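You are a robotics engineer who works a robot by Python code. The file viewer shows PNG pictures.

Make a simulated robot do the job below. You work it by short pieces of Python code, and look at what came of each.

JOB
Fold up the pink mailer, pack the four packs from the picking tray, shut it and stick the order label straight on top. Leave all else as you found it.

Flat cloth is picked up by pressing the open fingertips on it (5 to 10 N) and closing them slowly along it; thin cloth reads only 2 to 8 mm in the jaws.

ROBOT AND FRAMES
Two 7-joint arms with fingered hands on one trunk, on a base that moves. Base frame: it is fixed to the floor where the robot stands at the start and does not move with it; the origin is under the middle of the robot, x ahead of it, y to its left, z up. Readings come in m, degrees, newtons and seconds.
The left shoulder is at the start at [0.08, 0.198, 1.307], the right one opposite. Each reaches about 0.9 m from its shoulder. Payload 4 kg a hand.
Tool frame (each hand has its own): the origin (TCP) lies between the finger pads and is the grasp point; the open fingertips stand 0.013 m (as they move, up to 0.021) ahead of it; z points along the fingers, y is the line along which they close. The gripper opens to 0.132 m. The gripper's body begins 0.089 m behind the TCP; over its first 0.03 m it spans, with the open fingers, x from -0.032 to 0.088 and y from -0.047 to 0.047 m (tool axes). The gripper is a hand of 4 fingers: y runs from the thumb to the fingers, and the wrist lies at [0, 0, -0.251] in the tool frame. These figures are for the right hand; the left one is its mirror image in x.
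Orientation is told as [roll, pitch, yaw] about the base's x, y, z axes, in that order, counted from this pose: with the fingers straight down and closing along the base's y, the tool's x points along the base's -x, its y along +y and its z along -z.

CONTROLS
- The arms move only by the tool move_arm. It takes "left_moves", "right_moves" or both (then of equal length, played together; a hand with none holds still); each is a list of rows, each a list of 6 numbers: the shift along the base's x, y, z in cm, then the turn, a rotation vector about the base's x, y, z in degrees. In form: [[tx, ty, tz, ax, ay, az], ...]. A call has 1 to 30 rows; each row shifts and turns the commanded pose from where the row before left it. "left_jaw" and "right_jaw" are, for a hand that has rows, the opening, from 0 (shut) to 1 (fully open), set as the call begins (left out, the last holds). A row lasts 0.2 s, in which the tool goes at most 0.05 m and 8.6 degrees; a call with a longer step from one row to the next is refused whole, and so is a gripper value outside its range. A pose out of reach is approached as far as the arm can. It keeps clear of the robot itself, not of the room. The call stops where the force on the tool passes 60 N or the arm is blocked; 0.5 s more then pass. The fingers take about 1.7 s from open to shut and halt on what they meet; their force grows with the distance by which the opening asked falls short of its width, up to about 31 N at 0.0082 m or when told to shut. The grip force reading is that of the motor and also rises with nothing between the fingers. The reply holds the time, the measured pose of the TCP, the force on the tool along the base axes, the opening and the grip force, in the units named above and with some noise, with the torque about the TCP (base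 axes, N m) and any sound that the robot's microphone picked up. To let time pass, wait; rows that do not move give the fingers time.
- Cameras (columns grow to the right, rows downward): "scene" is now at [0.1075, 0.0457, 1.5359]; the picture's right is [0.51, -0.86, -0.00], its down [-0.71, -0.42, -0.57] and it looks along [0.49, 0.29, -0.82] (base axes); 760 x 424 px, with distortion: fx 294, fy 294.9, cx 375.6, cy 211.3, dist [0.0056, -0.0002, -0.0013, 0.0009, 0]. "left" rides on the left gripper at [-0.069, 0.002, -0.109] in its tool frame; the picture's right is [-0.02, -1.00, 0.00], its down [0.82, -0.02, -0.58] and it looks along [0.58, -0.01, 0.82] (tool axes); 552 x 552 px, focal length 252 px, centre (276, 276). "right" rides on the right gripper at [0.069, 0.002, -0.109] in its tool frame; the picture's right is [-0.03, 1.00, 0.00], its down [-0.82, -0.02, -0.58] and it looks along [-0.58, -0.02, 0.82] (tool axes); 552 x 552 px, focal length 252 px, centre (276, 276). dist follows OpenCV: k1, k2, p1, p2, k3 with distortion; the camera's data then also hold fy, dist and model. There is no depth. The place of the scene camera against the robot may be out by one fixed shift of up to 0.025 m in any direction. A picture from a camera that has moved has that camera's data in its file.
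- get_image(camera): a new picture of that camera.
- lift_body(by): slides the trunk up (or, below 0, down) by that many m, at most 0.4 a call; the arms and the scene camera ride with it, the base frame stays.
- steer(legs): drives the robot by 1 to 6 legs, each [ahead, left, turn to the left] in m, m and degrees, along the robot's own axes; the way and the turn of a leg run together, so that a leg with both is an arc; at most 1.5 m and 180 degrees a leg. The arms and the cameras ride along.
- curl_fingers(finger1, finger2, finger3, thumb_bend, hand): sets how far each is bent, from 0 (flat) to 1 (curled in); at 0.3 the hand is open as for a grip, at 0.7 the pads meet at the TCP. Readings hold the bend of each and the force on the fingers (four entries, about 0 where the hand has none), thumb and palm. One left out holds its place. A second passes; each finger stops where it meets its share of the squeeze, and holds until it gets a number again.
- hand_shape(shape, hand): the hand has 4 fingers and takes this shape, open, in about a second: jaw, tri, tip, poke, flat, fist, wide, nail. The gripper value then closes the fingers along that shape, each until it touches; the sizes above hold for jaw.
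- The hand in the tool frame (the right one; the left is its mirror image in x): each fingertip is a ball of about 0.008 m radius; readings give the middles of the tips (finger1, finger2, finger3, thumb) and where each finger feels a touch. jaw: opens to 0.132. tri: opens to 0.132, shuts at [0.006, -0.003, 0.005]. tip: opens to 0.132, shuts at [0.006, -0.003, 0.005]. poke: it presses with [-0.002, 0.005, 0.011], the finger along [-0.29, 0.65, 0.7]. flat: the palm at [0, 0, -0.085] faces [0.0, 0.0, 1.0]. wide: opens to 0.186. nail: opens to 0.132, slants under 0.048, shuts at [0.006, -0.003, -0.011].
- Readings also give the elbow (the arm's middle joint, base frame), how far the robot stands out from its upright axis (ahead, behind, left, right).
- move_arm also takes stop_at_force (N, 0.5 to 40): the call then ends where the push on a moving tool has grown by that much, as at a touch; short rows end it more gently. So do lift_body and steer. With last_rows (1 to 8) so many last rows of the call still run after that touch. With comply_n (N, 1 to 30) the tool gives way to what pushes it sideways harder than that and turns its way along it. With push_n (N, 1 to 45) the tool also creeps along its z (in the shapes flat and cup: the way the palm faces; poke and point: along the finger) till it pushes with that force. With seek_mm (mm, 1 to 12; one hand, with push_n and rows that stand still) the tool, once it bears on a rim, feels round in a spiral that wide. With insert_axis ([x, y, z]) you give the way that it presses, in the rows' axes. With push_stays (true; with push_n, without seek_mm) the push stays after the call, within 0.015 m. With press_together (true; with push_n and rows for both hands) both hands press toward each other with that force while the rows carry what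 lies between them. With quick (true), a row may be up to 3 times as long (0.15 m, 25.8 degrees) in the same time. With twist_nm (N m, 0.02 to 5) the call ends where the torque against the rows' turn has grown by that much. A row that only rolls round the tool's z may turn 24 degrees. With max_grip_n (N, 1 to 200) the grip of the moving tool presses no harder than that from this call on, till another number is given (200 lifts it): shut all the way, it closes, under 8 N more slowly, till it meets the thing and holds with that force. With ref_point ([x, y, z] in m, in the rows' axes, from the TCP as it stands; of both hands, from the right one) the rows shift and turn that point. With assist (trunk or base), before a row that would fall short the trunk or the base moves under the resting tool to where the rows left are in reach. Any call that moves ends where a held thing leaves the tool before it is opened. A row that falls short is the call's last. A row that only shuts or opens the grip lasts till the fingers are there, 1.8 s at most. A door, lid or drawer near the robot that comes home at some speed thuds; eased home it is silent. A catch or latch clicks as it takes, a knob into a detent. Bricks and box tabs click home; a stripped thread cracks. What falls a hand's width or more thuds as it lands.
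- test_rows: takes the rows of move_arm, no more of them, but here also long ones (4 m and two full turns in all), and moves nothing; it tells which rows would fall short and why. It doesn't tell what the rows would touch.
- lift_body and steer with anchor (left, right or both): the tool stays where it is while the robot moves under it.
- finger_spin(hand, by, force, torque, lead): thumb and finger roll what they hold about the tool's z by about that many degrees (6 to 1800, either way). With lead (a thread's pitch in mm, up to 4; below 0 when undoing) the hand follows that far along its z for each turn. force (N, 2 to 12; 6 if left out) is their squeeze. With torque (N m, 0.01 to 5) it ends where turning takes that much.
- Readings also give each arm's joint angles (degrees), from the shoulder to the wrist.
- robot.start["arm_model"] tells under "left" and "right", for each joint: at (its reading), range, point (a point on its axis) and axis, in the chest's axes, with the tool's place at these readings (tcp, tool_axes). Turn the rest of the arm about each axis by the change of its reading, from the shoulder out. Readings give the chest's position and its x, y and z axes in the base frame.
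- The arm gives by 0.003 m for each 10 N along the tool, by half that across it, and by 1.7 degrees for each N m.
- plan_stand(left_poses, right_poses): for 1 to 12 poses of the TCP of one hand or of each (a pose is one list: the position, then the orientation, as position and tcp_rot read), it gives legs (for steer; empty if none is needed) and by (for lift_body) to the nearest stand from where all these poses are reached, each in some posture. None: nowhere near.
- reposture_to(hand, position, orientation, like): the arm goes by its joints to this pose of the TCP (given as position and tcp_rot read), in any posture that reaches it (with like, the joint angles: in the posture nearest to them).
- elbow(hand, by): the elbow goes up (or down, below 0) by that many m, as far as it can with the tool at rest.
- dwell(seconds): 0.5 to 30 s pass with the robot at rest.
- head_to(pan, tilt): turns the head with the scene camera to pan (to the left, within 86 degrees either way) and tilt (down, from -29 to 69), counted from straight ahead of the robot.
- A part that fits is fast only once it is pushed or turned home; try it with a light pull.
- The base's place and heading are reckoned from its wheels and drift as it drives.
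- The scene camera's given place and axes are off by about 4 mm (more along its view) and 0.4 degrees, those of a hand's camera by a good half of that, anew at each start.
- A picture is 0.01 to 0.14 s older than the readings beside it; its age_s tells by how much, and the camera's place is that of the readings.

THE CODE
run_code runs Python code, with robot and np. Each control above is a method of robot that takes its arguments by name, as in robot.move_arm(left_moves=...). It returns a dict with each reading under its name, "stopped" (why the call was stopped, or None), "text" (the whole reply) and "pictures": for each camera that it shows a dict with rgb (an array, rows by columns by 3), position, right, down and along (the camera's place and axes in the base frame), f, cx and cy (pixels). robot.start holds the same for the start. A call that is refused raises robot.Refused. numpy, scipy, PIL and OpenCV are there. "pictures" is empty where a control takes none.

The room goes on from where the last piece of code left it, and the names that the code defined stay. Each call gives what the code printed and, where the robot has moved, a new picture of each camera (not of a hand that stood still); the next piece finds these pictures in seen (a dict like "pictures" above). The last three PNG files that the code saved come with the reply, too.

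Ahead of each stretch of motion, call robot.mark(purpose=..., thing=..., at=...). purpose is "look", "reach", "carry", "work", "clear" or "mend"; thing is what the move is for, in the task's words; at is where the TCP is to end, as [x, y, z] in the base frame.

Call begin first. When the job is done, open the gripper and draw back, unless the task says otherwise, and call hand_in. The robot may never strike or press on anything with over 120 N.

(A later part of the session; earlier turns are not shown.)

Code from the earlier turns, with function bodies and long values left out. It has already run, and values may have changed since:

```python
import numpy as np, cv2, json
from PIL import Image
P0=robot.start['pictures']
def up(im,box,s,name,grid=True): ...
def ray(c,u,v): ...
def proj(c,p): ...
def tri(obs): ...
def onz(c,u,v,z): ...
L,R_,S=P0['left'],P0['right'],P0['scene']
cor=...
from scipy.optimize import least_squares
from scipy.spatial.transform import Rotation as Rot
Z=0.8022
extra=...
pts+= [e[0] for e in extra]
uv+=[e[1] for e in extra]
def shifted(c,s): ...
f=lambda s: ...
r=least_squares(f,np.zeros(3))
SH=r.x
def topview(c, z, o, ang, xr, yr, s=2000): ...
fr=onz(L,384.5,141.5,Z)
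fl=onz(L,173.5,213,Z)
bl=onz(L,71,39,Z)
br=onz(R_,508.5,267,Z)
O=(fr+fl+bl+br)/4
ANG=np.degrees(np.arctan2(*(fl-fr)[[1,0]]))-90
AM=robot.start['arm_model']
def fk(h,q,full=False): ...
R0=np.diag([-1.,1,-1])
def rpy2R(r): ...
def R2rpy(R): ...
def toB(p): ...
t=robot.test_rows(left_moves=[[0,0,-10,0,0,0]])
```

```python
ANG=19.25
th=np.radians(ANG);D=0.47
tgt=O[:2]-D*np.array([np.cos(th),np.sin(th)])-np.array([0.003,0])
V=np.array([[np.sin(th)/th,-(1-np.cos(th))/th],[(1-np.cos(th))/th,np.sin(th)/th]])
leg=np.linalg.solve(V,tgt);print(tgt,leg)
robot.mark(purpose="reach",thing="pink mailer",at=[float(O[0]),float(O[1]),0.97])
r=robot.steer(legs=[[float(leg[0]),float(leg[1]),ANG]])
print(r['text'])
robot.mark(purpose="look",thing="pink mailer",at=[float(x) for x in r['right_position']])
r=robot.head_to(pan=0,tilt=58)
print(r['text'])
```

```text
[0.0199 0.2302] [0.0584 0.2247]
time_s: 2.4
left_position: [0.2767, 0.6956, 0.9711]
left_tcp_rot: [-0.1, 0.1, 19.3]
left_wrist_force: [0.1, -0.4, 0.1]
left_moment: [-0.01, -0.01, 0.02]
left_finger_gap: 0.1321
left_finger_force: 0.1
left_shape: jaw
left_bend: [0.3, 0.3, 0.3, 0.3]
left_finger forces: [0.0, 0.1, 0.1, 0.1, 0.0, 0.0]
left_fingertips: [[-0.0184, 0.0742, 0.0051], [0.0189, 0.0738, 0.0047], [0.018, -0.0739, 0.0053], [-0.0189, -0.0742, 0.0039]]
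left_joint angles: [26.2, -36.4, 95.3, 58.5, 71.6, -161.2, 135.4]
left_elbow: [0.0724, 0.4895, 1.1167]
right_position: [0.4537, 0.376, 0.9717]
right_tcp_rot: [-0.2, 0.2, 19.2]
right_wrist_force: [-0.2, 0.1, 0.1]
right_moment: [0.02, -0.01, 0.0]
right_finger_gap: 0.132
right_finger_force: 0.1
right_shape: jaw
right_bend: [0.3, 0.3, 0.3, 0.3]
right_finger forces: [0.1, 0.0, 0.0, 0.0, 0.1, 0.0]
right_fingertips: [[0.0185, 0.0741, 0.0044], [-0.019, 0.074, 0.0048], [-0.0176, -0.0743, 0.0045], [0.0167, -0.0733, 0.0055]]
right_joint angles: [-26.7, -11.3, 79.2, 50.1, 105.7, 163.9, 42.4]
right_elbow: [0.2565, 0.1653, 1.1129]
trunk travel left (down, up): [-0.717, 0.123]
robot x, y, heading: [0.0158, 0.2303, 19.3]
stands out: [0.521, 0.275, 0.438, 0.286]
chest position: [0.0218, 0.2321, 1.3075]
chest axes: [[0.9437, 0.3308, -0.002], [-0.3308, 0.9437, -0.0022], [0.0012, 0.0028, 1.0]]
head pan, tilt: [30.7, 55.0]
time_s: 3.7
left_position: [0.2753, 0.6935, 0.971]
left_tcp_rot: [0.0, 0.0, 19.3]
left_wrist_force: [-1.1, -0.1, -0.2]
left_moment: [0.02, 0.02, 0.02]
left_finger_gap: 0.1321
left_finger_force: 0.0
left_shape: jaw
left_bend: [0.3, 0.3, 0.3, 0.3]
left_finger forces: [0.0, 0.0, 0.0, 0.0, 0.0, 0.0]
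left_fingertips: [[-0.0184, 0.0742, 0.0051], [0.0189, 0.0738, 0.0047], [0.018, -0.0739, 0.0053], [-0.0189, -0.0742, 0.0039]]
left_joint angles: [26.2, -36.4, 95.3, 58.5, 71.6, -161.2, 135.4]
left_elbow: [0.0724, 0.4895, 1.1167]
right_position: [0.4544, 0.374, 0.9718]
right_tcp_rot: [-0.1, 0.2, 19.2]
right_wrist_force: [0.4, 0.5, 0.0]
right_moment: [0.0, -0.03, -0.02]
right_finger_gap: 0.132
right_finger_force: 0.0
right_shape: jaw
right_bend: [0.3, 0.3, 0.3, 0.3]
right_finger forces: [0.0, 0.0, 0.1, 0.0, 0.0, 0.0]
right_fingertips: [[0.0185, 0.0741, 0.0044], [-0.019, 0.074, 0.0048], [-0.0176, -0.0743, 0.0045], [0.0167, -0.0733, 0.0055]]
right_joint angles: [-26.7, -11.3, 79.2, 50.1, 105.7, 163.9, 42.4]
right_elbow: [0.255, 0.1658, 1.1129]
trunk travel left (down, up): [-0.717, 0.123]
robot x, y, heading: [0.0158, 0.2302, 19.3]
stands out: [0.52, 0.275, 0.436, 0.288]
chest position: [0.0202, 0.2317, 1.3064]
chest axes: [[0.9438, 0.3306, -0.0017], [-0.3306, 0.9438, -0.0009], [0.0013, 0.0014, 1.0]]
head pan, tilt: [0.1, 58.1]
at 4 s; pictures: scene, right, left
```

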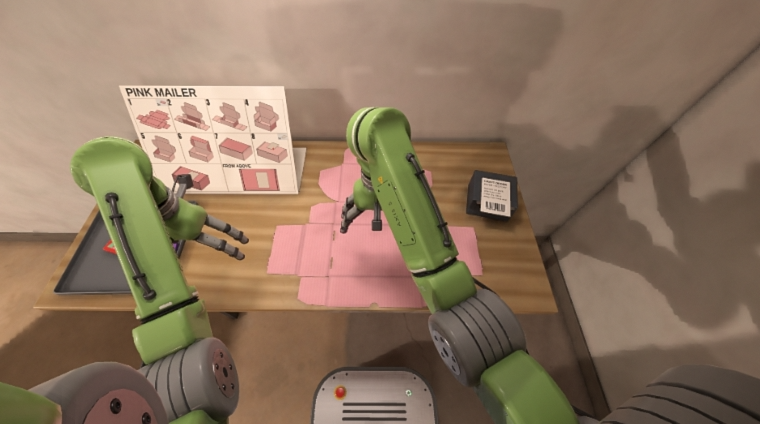

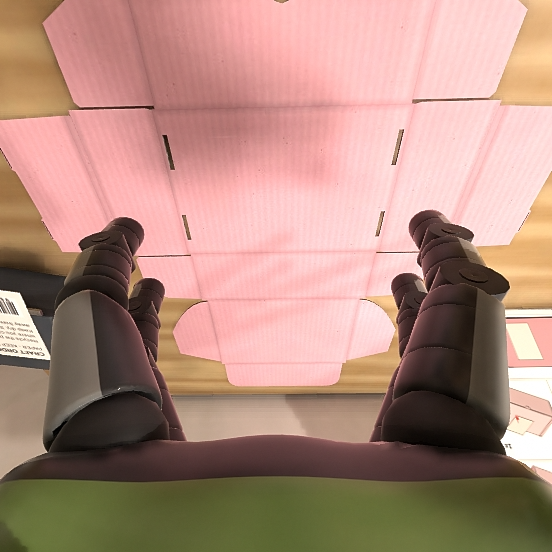

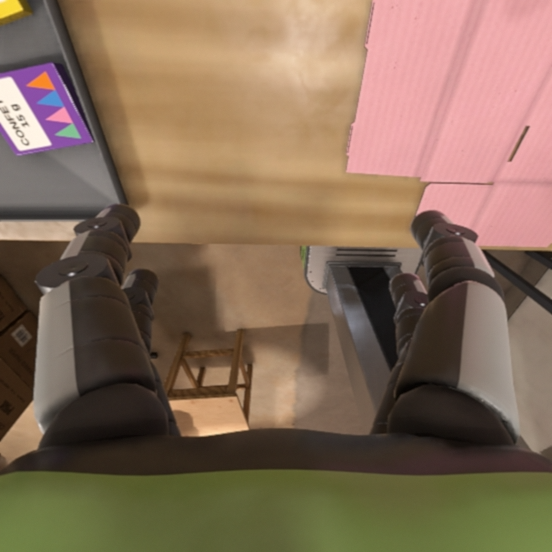

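```python
P1=dict(seen)
Image.fromarray(topview(P1['right'],Z,O,ANG,(-0.17,0.42),(-0.30,0.30),2400)).save('a.png')
Image.fromarray(topview(P1['left'],Z,O,ANG,(-0.17,0.1),(0.08,0.3),4500)).save('b.png')
up(P1['scene']['rgb'],(110,80,310,200),8,'c.png',False)
print(P1['scene']['position'],P1['right']['position'])
```

```text
[0.1275 0.2689 1.5315] [0.39   0.354  1.0825]
at 4 s; pictures: a.png, b.png, c.png
```

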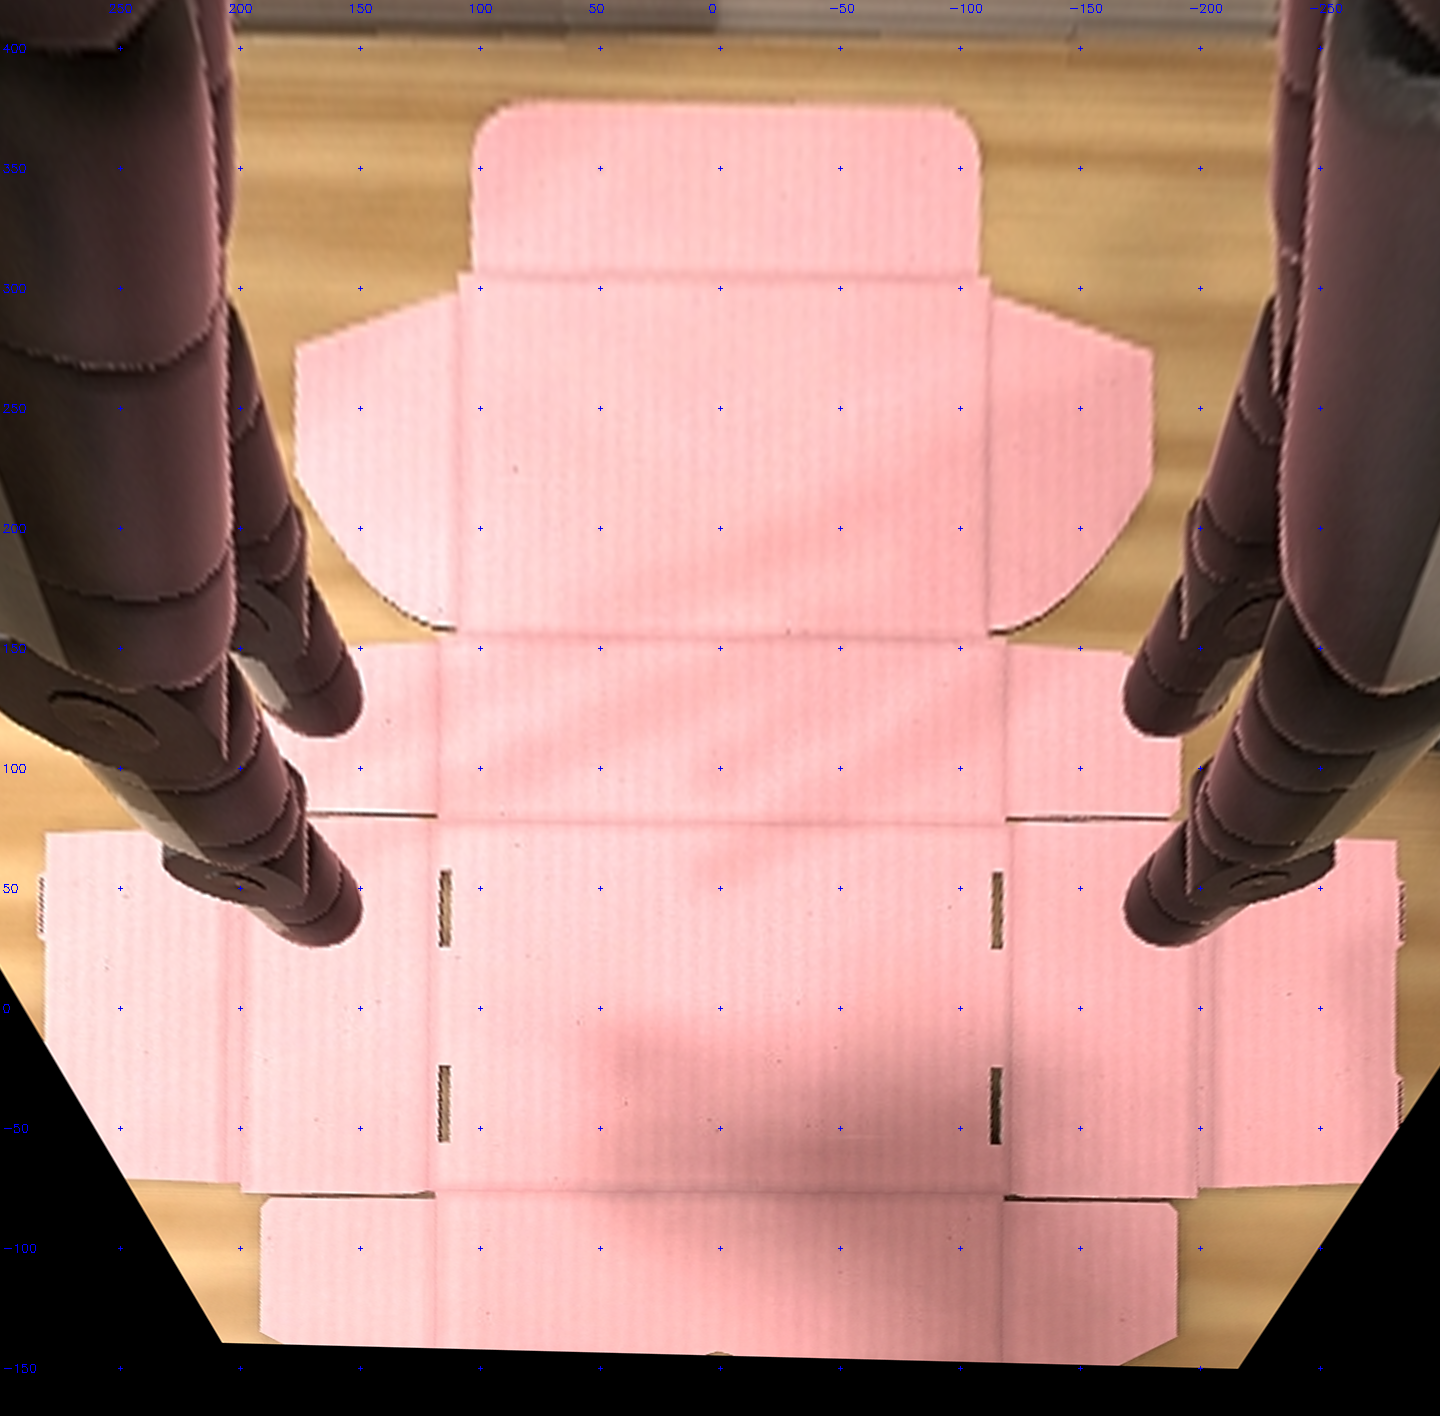

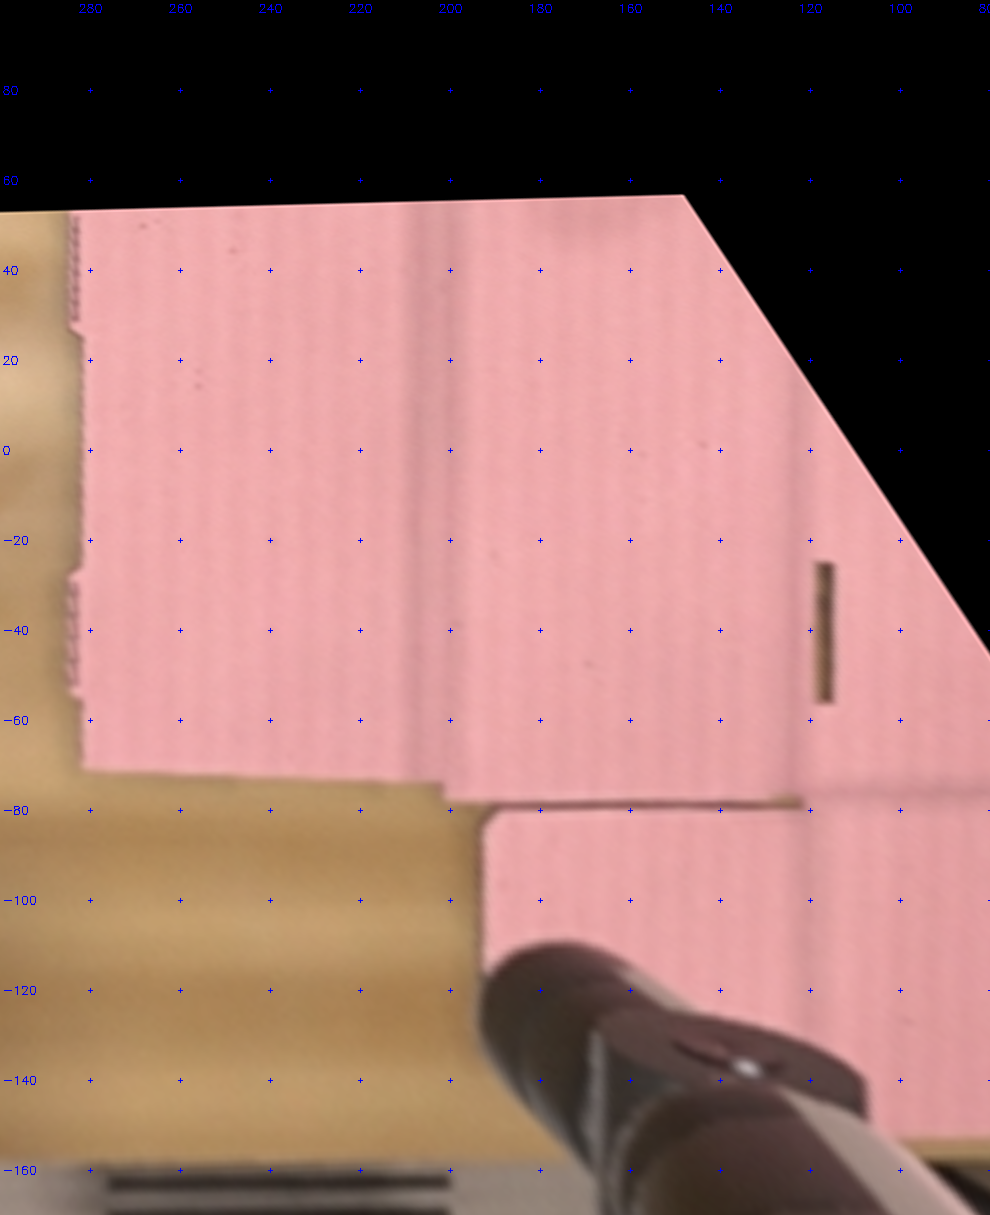

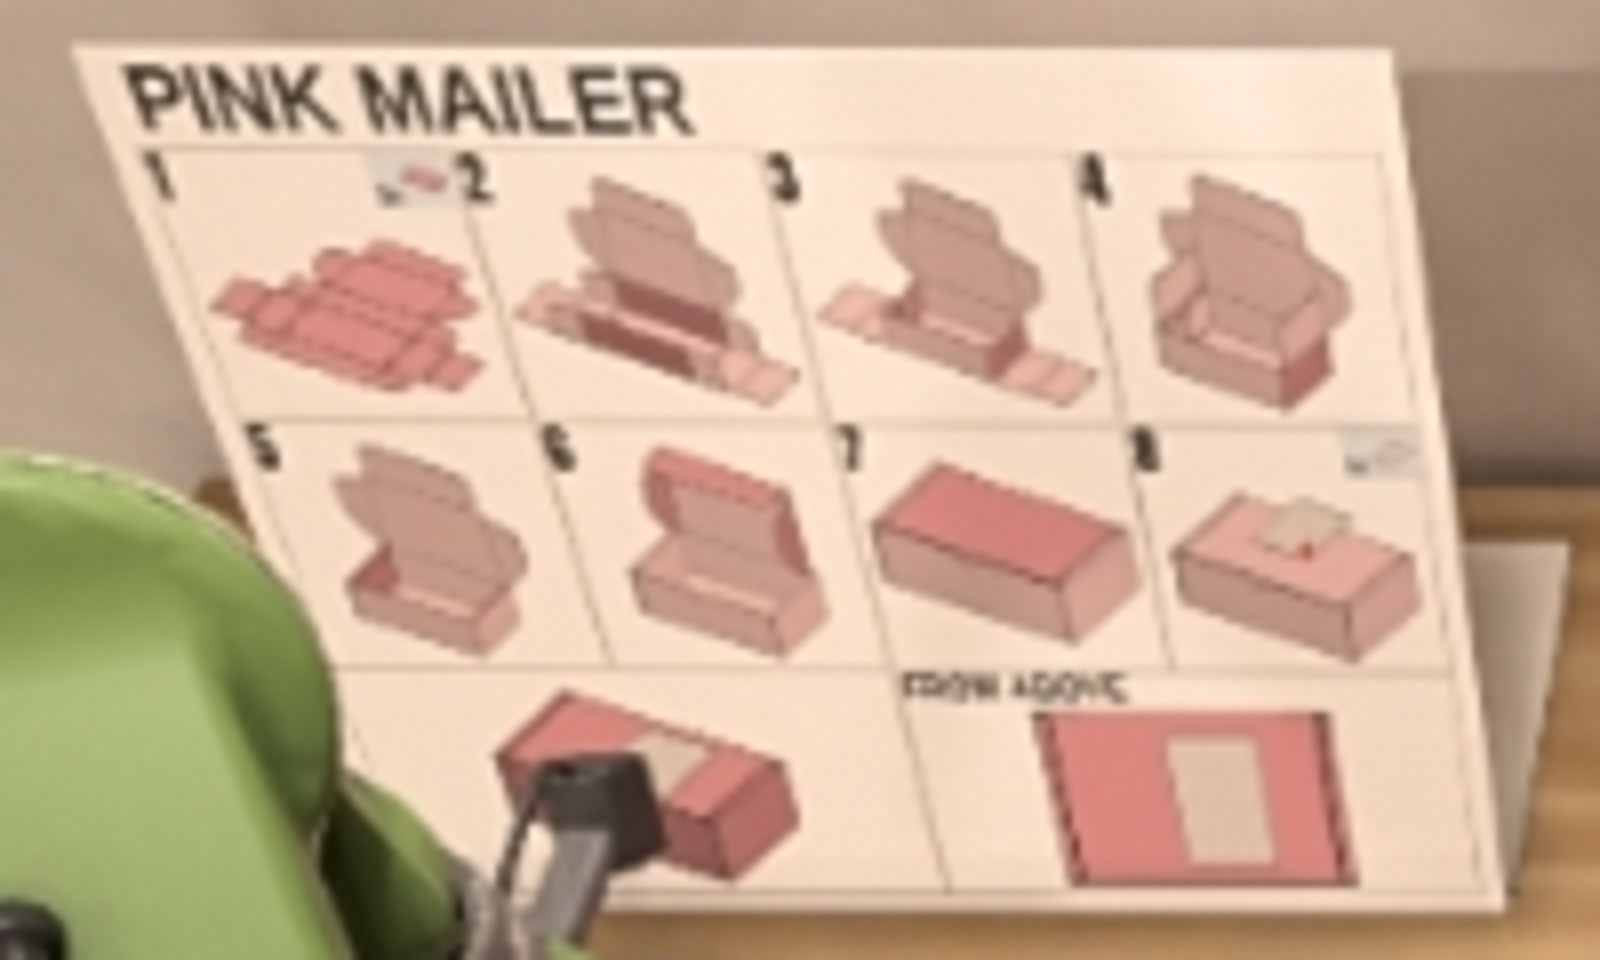

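```python
ANG=19.1
RB=Rot.from_euler('z',ANG,degrees=True).as_matrix()
OB=np.array([O[0],O[1],0.8000])   # box frame, mm, z=0 at the table top
def B2W(p): return OB+np.array(p,float)@RB.T/1000
def W2B(p): return (np.array(p,float)-OB)@RB*1000
ST=r
def pose(h,r=None):
    r=r or ST
    return W2B(r[h+'_position']),RB.T@rpy2R(r[h+'_tcp_rot'])
def tips(h,r=None):
    r=r or ST;p,R=pose(h,r);return p+np.array(r[h+'_fingertips'])@R.T*1000
def camtool(c,h,r):
    p=np.array(r[h+'_position']);R=rpy2R(r[h+'_tcp_rot'])
    d=dict(c);d['position']=R.T@(np.array(c['position'])-p)
    for k in('right','down','along'): d[k]=R.T@np.array(c[k])
    return d
ct=camtool(P1['right'],'right',ST);print({k:ct[k] for k in('position','right','down','along')})
def onx(c,u,v,x):
    o,d=ray(c,u,v);return (o+d*(x-o[0])/d[0])*1000
for u,v,x in[(450,229,.028),(473,275,.029),(428,227,.018),(478,352,.018),(440,400,.018),(455,430,.018),(505,440,.018),(385,430,.018),(507,300,.018),(425,300,.018)]: print(u,v,onx(ct,u,v,x))
print(proj(ct,np.array(ST['right_fingertips'])))
up(P1['right']['rgb'],(350,190,552,480),4,'a.png')
up(P1['scene']['rgb'],(140,160,270,280),9,'b.png',False)
```

```text
{'position': array([ 0.0678,  0.0021, -0.1105]), 'right': array([-0.0242,  0.9996,  0.0004]), 'down': array([-0.8157, -0.0195, -0.5782]), 'along': array([-0.5782, -0.0144,  0.8158])}
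450 229 [ 28.      63.0905 -27.4814]
473 275 [ 29.      52.1608 -57.0215]
428 227 [18.    69.952 -4.047]
478 352 [ 18.      48.1655 -72.58  ]
440 400 [ 18.      33.4241 -83.8618]
455 430 [ 18.      33.2042 -89.3883]
505 440 [ 18.      40.8748 -91.0871]
385 430 [ 18.      20.6861 -89.2627]
507 300 [ 18.      68.1406 -54.5794]
425 300 [ 18.      44.7698 -53.9319]
[[428.3806 218.4936]
 [406.3802 280.8076]
 [146.1655 284.1474]
 [126.7773 227.835 ]]
at 4 s; pictures: a.png, b.png
```

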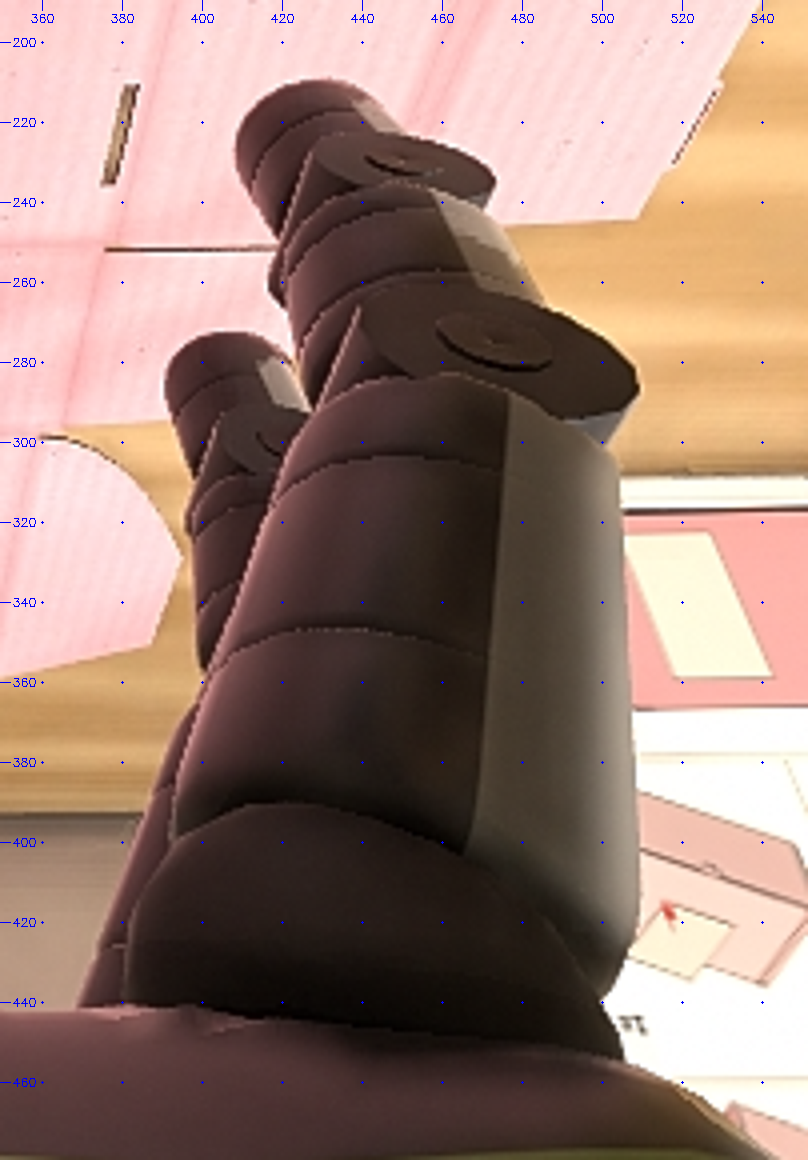

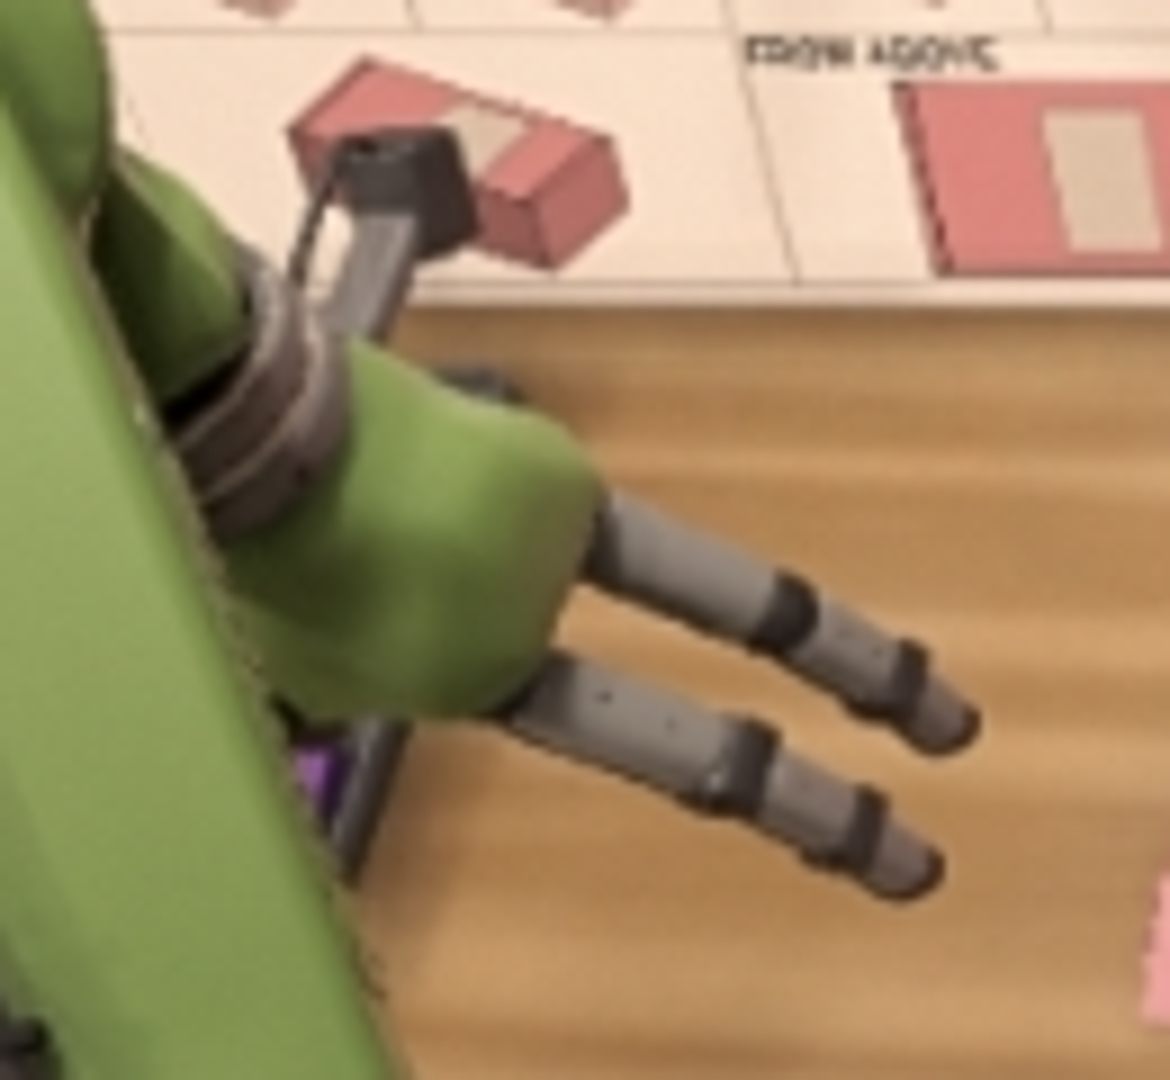

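```python
from scipy.spatial.transform import Slerp
from scipy.interpolate import PchipInterpolator
def rot(ax,d): return Rot.from_euler(ax,d,degrees=True).as_matrix()
def ori(tx=0,ty=0,yaw=0,spin=0):
    # spin about vertical first, then tilt about x (tx>0: fingers point to +y), about y (ty>0: fingers point to +x), then yaw
    return rot('z',yaw)@rot('y',-ty)@rot('x',tx)@rot('z',spin)@R0
CMD={h:pose(h) for h in('left','right')}
def dense(start,wps,v,w,smooth=True):
    P=np.array([start[0]]+[np.array(x[0],float) for x in wps]);Rs=Rot.from_matrix([start[1]]+[x[1] for x in wps])
    d=np.maximum(np.linalg.norm(np.diff(P,axis=0),axis=1)/v,np.degrees((Rs[1:]*Rs[:-1].inv()).magnitude())/w)
    s=np.r_[0,np.cumsum(np.maximum(d,1e-3))]
    fp=PchipInterpolator(s,P) if (smooth and len(s)>2) else (lambda t:np.stack([np.interp(t,s,P[:,i]) for i in range(3)],-1))
    return s[-1],fp,Slerp(s,Rs)
def sample(start,wps,n,v,w,ease,smooth):
    T,fp,fr=dense(start,wps,v,w,smooth)
    u=np.arange(1,n+1)/n
    if ease: u=u-0.55*np.sin(2*np.pi*u)/(2*np.pi)
    t=np.clip(u*T,0,T)
    return list(zip(fp(t),fr(t).as_matrix()))
def torows(start,ps):
    rows=[];p,R=start
    for q,Q in ps:
        rows.append([float(x) for x in np.r_[RB@(q-p)/10,RB@Rot.from_matrix(Q@R.T).as_rotvec(degrees=True)]]);p,R=q,Q
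    return rows
def plan(left=None,right=None,v=28,w=5.4,n=None,ease=True,smooth=True,hold=0):
    W={h:x for h,x in(('left',left),('right',right)) if x is not None}
    if n is None: n=max(1,int(np.ceil(max(dense(CMD[h],x,v,w)[0] for h,x in W.items()))))
    out={}
    for h,x in W.items():
        ps=sample(CMD[h],x,n,v,w,ease and n>2,smooth);ps+=[ps[-1]]*hold
        out[h]=(torows(CMD[h],ps),ps[-1])
    return out
def brief(r,hs=('left','right')):
    print('t',r['time_s'],'stopped:',r['stopped'])
    for h in hs:
        p,R=pose(h,r)
        print(' ',h,'p',p.round(1),'z',R[:,2].round(2),'y',R[:,1].round(2),'F',(RB.T@np.array(r[h+'_wrist_force'])).round(1),'M',(RB.T@np.array(r[h+'_moment'])).round(2),'gap',r[h+'_finger_gap'],'ff',r[h+'_finger forces'],'q',r[h+'_joint angles'])
    keys=set(robot.start.keys())
    for line in r['text'].split('\n'):
        if line.split(':')[0] not in keys: print('  >',line)
def test(left=None,right=None,**k):
    pl=plan(left,right,**k)
    t=robot.test_rows(**{h+'_moves':x[0][:30] for h,x in pl.items()});print(len(list(pl.values())[0][0]),'rows:',t['text']);return t
def go(left=None,right=None,v=28,w=5.4,n=None,ease=True,smooth=True,hold=0,quiet=False,**kw):
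    global ST
    pl=plan(left,right,v,w,n,ease,smooth,hold)
    N=len(list(pl.values())[0][0])
    for i in range(0,N,30):
        r=robot.move_arm(**{h+'_moves':x[0][i:i+30] for h,x in pl.items()},**kw);ST=r
        if r['stopped']: break
    for h,x in pl.items():
        CMD[h]=pose(h,r) if (r['stopped'] or 'push_n' in kw or 'comply_n' in kw) else x[1]
    if not quiet: brief(r,tuple(pl))
    return r
def mark(p,t,at): robot.mark(purpose=p,thing=t,at=[round(float(x),4) for x in B2W(at)])
RH=ori(ty=32)
test(left=[((120,185,60),ori(tx=-15))],right=[((-5,-10,35),RH)])
test(left=[((120,185,60),ori(tx=-15)),((120,185,10),ori(tx=-15)),((140,150,10),ori(tx=-60)),((140,100,10),ori(tx=-60)),((80,100,70),ori(tx=-60)),((50,100,65),ori(tx=-60))],v=45,w=8,ease=False)
```

```text
11 rows: every row is in reach
left fingertips at the last pose, as now bent (base frame): [[0.514, 0.671, 0.838], [0.479, 0.659, 0.838], [0.526, 0.524, 0.876], [0.56, 0.536, 0.876]]
right fingertips at the last pose, as now bent (base frame): [[0.428, 0.439, 0.822], [0.457, 0.449, 0.841], [0.506, 0.31, 0.841], [0.477, 0.3, 0.822]]
17 rows: left hand would fall short: row 13, 14 (row 13: the arm is stretched; short by 0.011 m and 8.0 degrees; another posture of the arm reaches the last pose; with assist the robot looks for a place from which the rows are in reach)
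left fingertips at the last pose, as now bent (base frame): [[0.487, 0.532, 0.801], [0.453, 0.52, 0.801], [0.478, 0.45, 0.929], [0.512, 0.462, 0.929]]
at 4 s; pictures: scene
```

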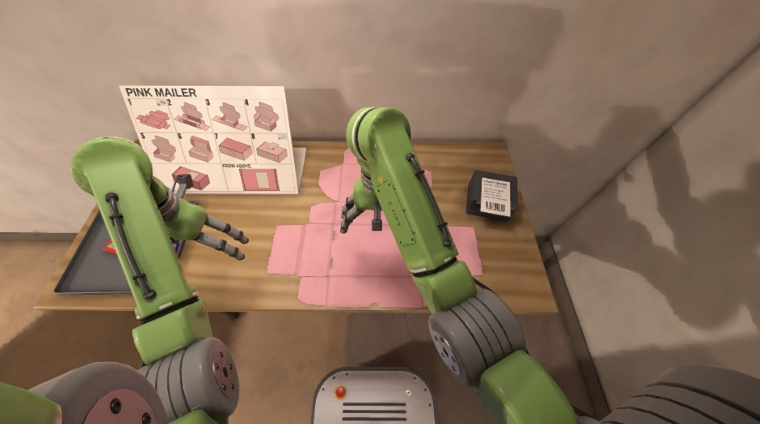

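```python
mark("reach","pink mailer",(-5,-10,20))
r=robot.hand_shape(shape='nail',hand='left');ST=r
print(r['left_fingertips'],r['left_bend'],r['left_finger_gap'])
r=go(left=[((75,200,70),ori(tx=-15))],right=[((0,-5,36),RH)],left_jaw=0.26)
print(r['left_fingertips'],r['left_bend'],r['left_finger_gap'])
print(tips('right'))
up(r['pictures']['left']['rgb'],(120,120,432,460),4,'a.png')
```

```text
[[-0.0184, 0.0742, 0.0051], [0.0189, 0.0738, 0.0047], [0.018, -0.0739, 0.0053], [-0.0189, -0.0742, 0.0039]] [0.3, 0.3, 0.3, 0.3] 0.1321
t 7.4 stopped: None
  left p [ 75.7 197.7  71.2] z [-0.   -0.25 -0.97] y [ 0.    0.97 -0.25] F [-0.6 -0.2 -0.2] M [-0.01 -0.01 -0.02] gap 0.0331 ff [0.0, 0.0, 0.0, 0.1, 0.1, 0.1] q [7.6, 0.1, 63.3, 37.8, 61.2, -128.9, 131.4]
  right p [ 0.2 -5.5 37.5] z [ 0.53  0.   -0.85] y [-0.  1.  0.] F [ 0.1  0.8 -0.5] M [-0.04  0.01  0.03] gap 0.132 ff [0.0, 0.0, 0.1, 0.1, 0.0, 0.0] q [-36.6, -22.4, 39.2, 89.7, 132.0, 96.1, 96.5]
  > left joints allow a turn about the tool's z of: [330.0, -50.0]
  > right joints allow a turn about the tool's z of: [80.0, -280.0]
[[-0.0183, 0.0256, -0.0108], [0.0182, 0.0245, -0.0107], [0.0183, -0.0247, -0.0112], [-0.0179, -0.0256, -0.0116]] [0.64, 0.64, 0.64, 0.48] 0.0331
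[[-13.2022  68.6028  23.9185]
 [ 18.7433  68.5586  43.5629]
 [ 17.6576 -79.7436  43.0708]
 [-10.8356 -78.7933  23.9469]]
Traceback (most recent call last):
  File "code10", line 8, in <module>
    up(r['pictures']['left']['rgb'],(120,120,432,460),4,'a.png')
       ~~~~~~~~~~~~~^^^^^^^^
KeyError: 'left'
at 7 s; pictures: scene, right, left
```

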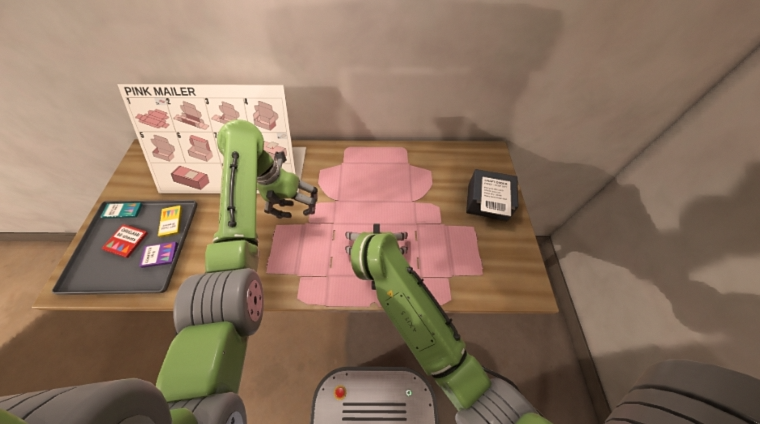

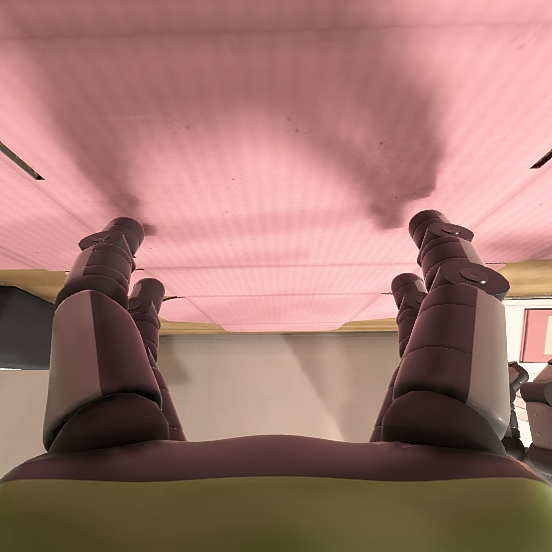

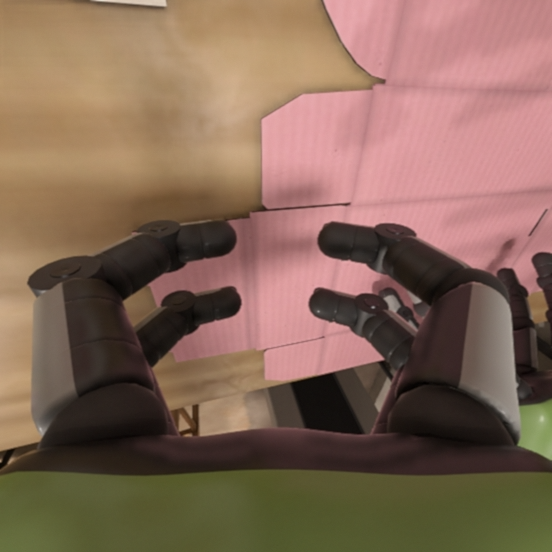

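```python
P2=dict(seen)
up(P2['left']['rgb'],(130,170,290,340),8,'a.png')
up(P2['left']['rgb'],(240,60,400,230),8,'b.png')
cl=camtool(P2['left'],'left',ST)
print(proj(cl,np.array(ST['left_fingertips'])))
for u,v,x in[(160,226,-.027),(66,268,-.029),(222,238,-.018),(180,243,-.018),(125,262,-.018)]: print(u,v,onx(cl,u,v,x))
for l,r_ in [((262,120),None)]: pass
for u,v in[(262,120),(303,94),(262,203),(267,208),(349,204),(372,88),(250,212),(384,80)]: print(u,v,W2B(onz(P2['left'],u,v,Z)))
```

```text
[[218.5373 239.7658]
 [228.1523 302.7878]
 [322.4639 305.2594]
 [335.472  243.9698]]
160 226 [-27.      46.6349 -16.983 ]
66 268 [-29.      59.8706 -50.6909]
222 238 [-18.      24.5308  -8.4511]
180 243 [-18.      41.4317 -13.9718]
125 262 [-18.      57.0101 -29.8265]
262 120 [134.0152 189.6179   2.2   ]
303 94 [147.327  164.5654   2.2   ]
262 203 [ 83.0821 190.149    2.2   ]
267 208 [ 79.1069 186.4505   2.2   ]
349 204 [ 77.5075 119.6216   2.2   ]
372 88 [151.4262 119.2016   2.2   ]
250 212 [ 77.0401 199.1105   2.2   ]
384 80 [155.6156 111.8992   2.2   ]
at 7 s; pictures: a.png, b.png
```

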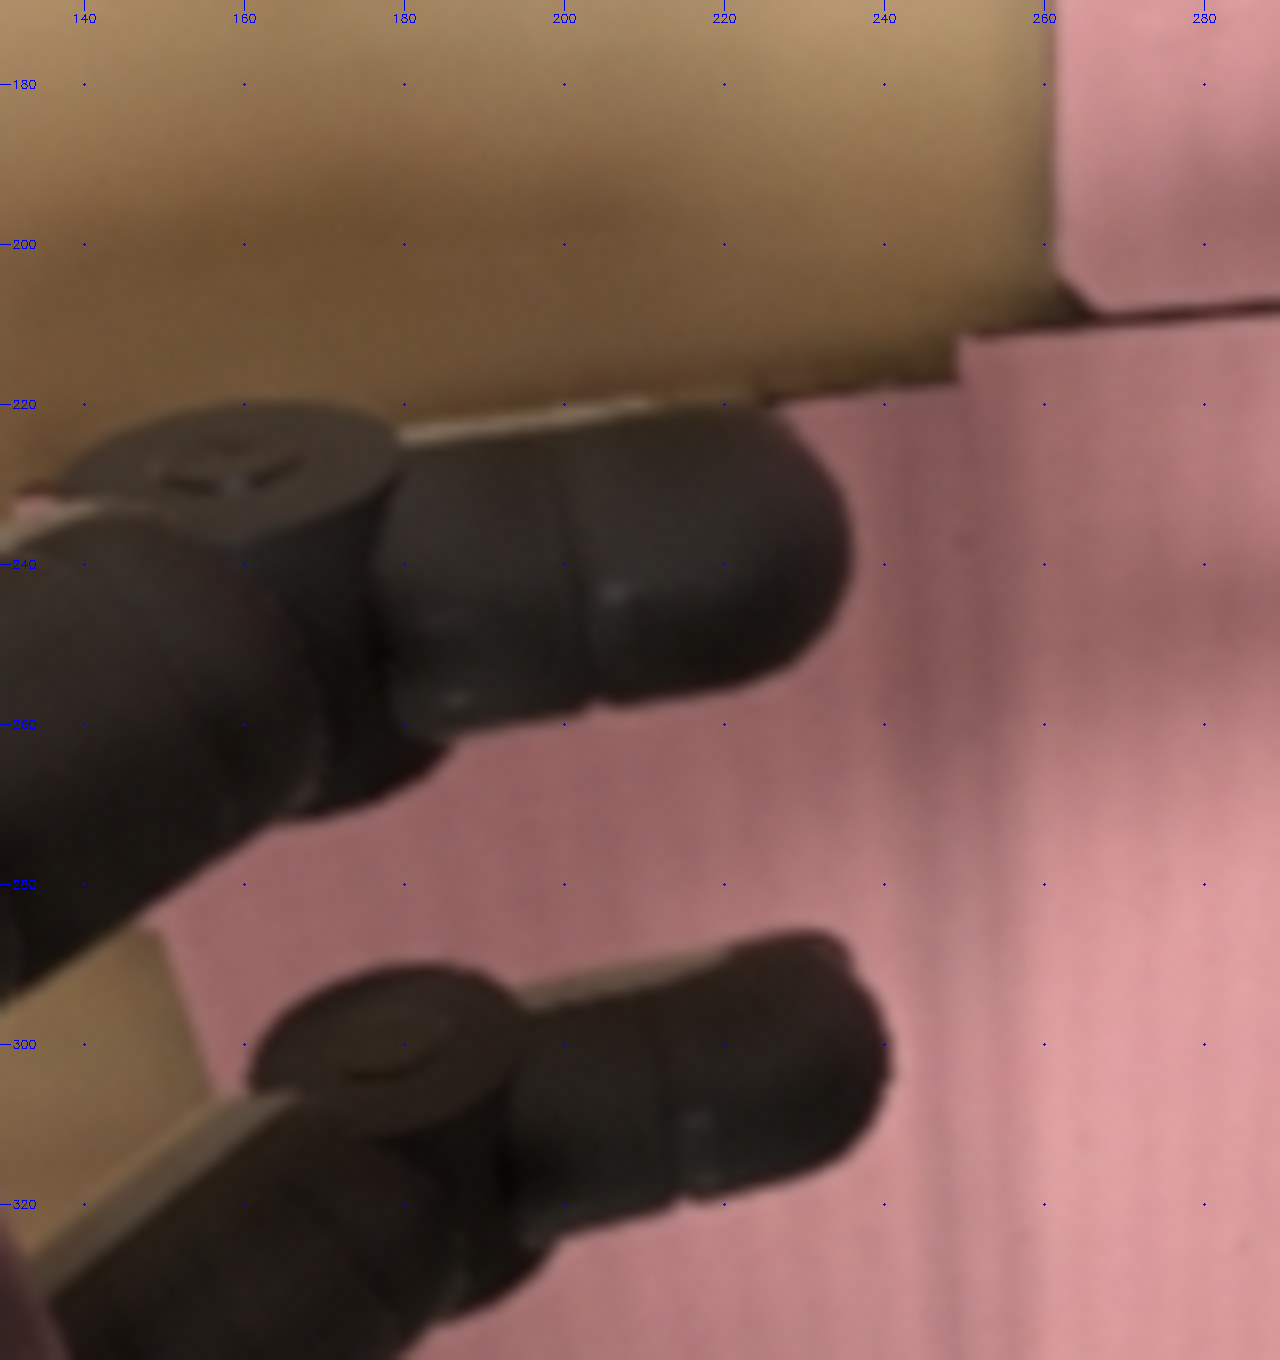

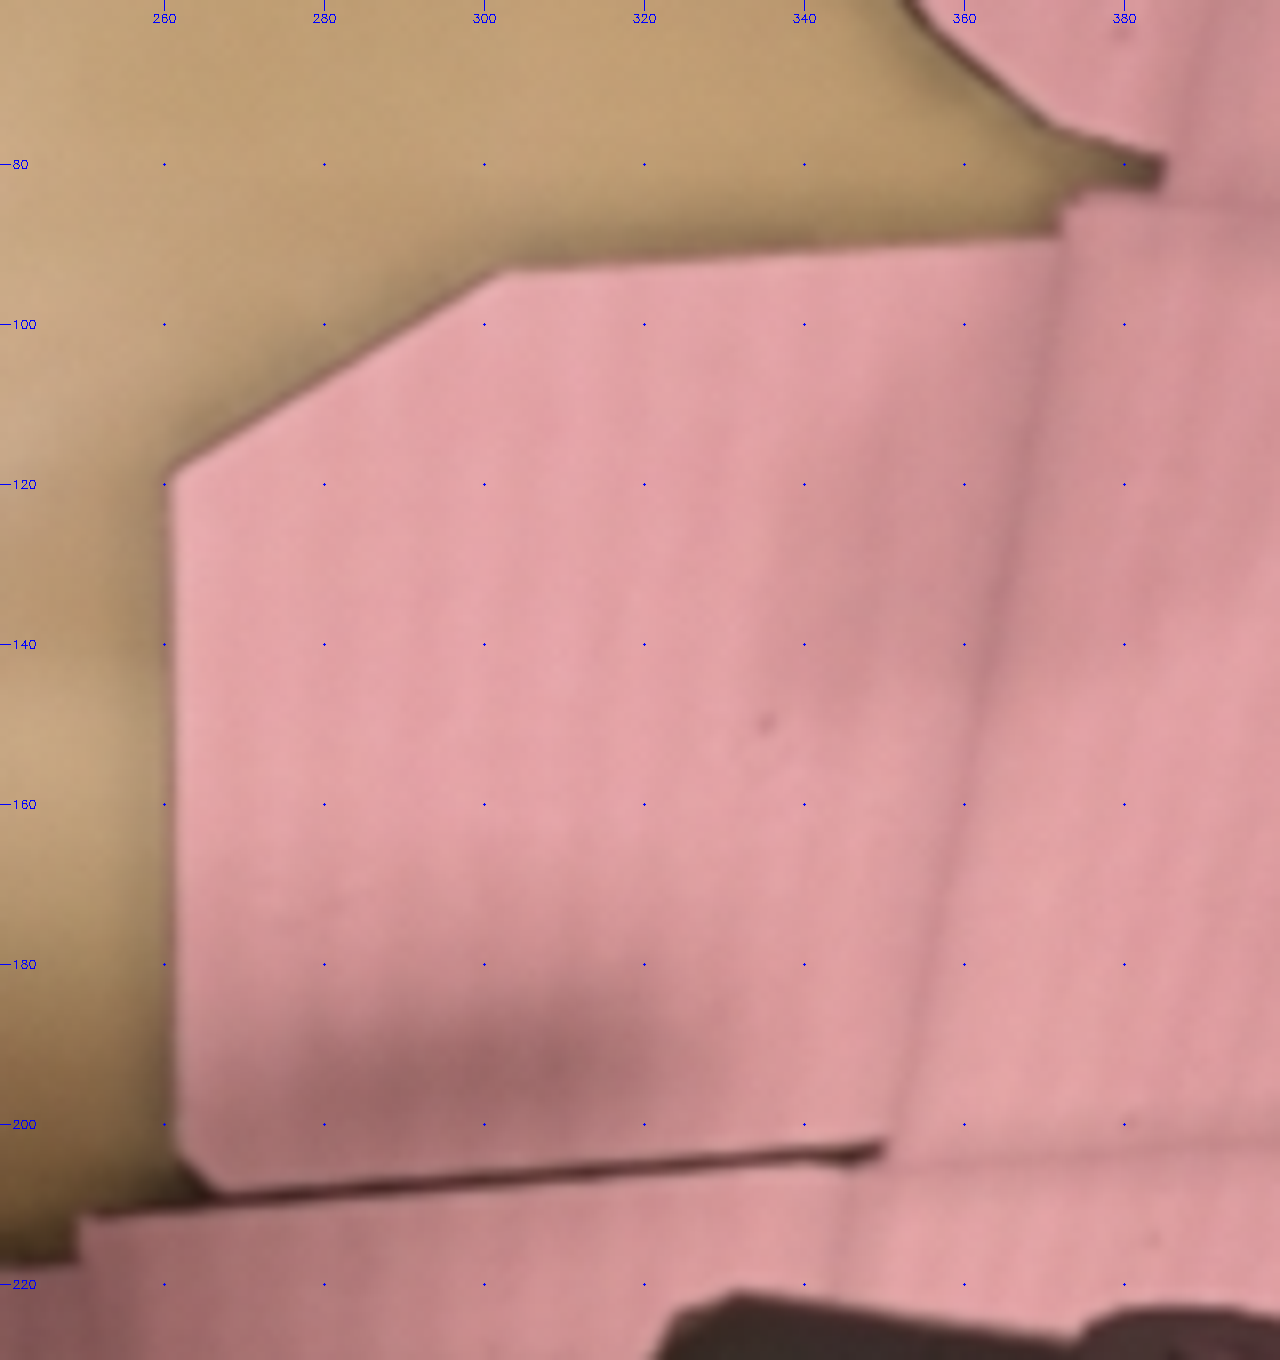

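```python
print('room corner',W2B(onz(R_,205,287,0)),W2B(onz(shifted(P1['scene'],SH),541,238,0)))
mark("reach","pink mailer",(0,-5,21))
r=go(right=[((0,-5,16),RH)],v=5,ease=False,stop_at_force=5)
print(tips('right'))
```

```text
room corner [ 447.7207 -998.7805 -800.    ] [ 440.307  -960.5985 -800.    ]
t 8.8 stopped: stopped in row 4 (right hand): the force on the tool changed by as much as was asked; the commanded pose now lies on the row's line, as far along as the tool got
  right p [ 1.9 -4.7 25.3] z [ 0.53  0.   -0.85] y [-0.  1.  0.] F [ 0.6  0.1 -0.7] M [-0.03 -0.05  0.01] gap 0.1321 ff [0.2, 0.0, 0.0, 0.0, 0.1, 0.0] q [-36.5, -21.8, 37.6, 88.9, 132.9, 93.8, 98.0]
  > right joints allow a turn about the tool's z of: [70.0, -280.0]
  > stopped in row 4 (right hand): the force on the tool changed by as much as was asked; the commanded pose now lies on the row's line, as far along as the tool got
[[-11.5484  69.4059  11.7185]
 [ 20.3972  69.3616  31.3629]
 [ 19.3115 -78.9405  30.8708]
 [ -9.1818 -77.9902  11.7469]]
at 9 s; pictures: scene, right
```

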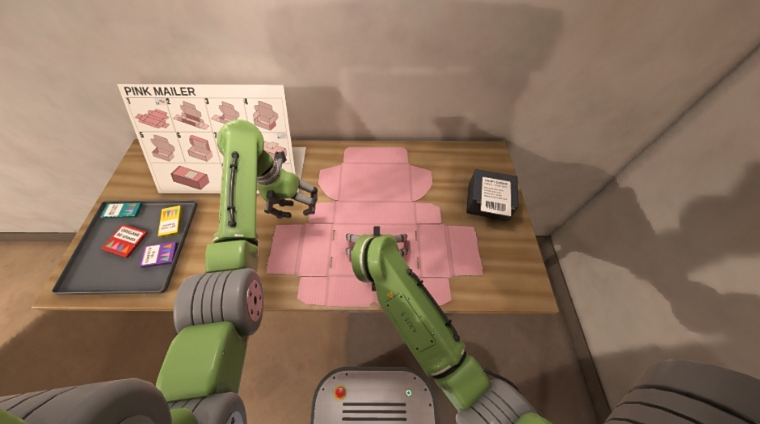

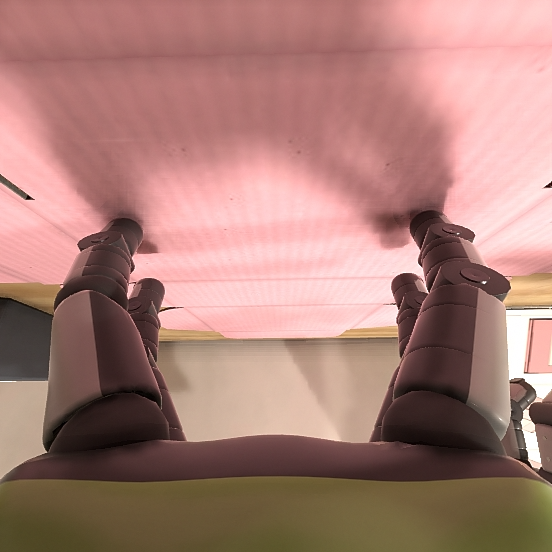

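```python
mark("work","pink mailer",(2,-5,21))
r=go(right=[((2,-5,21),RH)],n=2,hold=2)
print(tips('right'))
```

```text
t 10.1 stopped: None
  right p [ 0.6 -4.8 23.3] z [ 0.53  0.   -0.85] y [-0.  1.  0.] F [-1.5  0.1  7.9] M [-0.08  0.13 -0.05] gap 0.1321 ff [3.0, 0.1, 0.1, 0.0, 4.6, 0.1] q [-36.4, -21.5, 37.6, 88.6, 133.1, 94.0, 97.8]
  > left_mean force: [0.22, 0.15, 0.04]
  > right_mean force: [-0.49, -0.24, 7.24]
  > right_touch: [[0.0227, 0.0811, 0.0114], -, -, [0.023, -0.0814, 0.0114]]
  > right joints allow a turn about the tool's z of: [70.0, -280.0]
[[-12.9496  69.2314   9.7884]
 [ 19.0984  69.1874  29.2653]
 [ 18.0101 -79.1148  28.7801]
 [-10.5829 -78.1647   9.8057]]
at 10 s; pictures: scene
```

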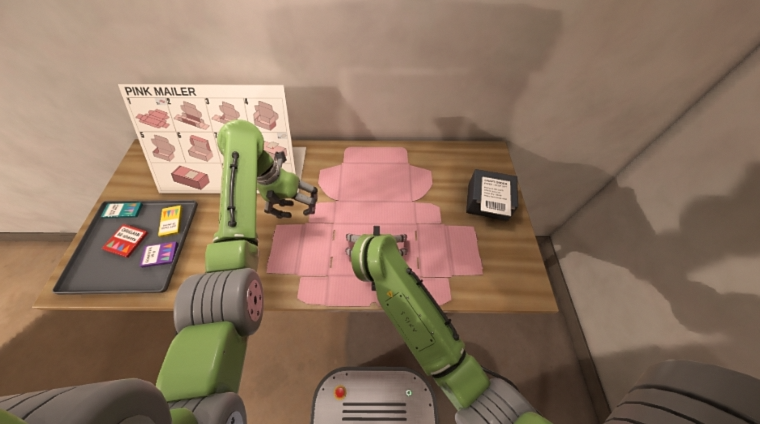

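```python
mark("work","pink mailer",(-63,-30,20))
LN=ori(tx=-3)
r=go(left=[((172,140,38),LN)],right=[((-63,-30,19.5),RH)],n=8,hold=1,left_jaw=0.35)
print(tips('right'),tips('left'),r['left_fingertips'])
```

```text
t 12.1 stopped: None
  left p [173.2 137.4  40.9] z [-0.   -0.05 -1.  ] y [ 0.01  1.   -0.05] F [-0.9 -0.8 -0.5] M [ 0.01 -0.03  0.  ] gap 0.0478 ff [0.0, 0.0, 0.1, 0.0, 0.0, 0.0] q [-5.0, 34.3, 32.2, 23.0, 37.6, -108.7, 129.2]
  right p [-61.8 -28.2  24.8] z [ 0.53  0.   -0.85] y [-0.01  1.    0.  ] F [ 4.1  2.2 10.2] M [-0.19  0.03  0.1 ] gap 0.1317 ff [3.8, 0.0, 0.1, 0.0, 6.4, 0.1] q [-40.6, -34.1, 37.8, 100.3, 130.9, 94.4, 101.6]
  > right_touch: [[0.0221, 0.0811, 0.0117], -, -, [0.023, -0.081, 0.0108]]
  > left joints allow a turn about the tool's z of: [300.0, -40.0]
  > right joints allow a turn about the tool's z of: [70.0, -290.0]
[[ -75.5652   45.8175   11.3047]
 [ -43.654    45.8852   31.0046]
 [ -44.0828 -102.4193   30.2913]
 [ -72.5467 -101.5666   11.1192]] [[191.7442 167.8911  50.1801]
 [154.651  168.7692  50.0206]
 [154.9089 106.8616  53.5471]
 [191.1045 106.2779  53.3939]] [[-0.0182, 0.0302, -0.0108], [0.0189, 0.0307, -0.0106], [0.018, -0.0313, -0.0111], [-0.0182, -0.0315, -0.011]]
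at 12 s; pictures: scene, right, left
```

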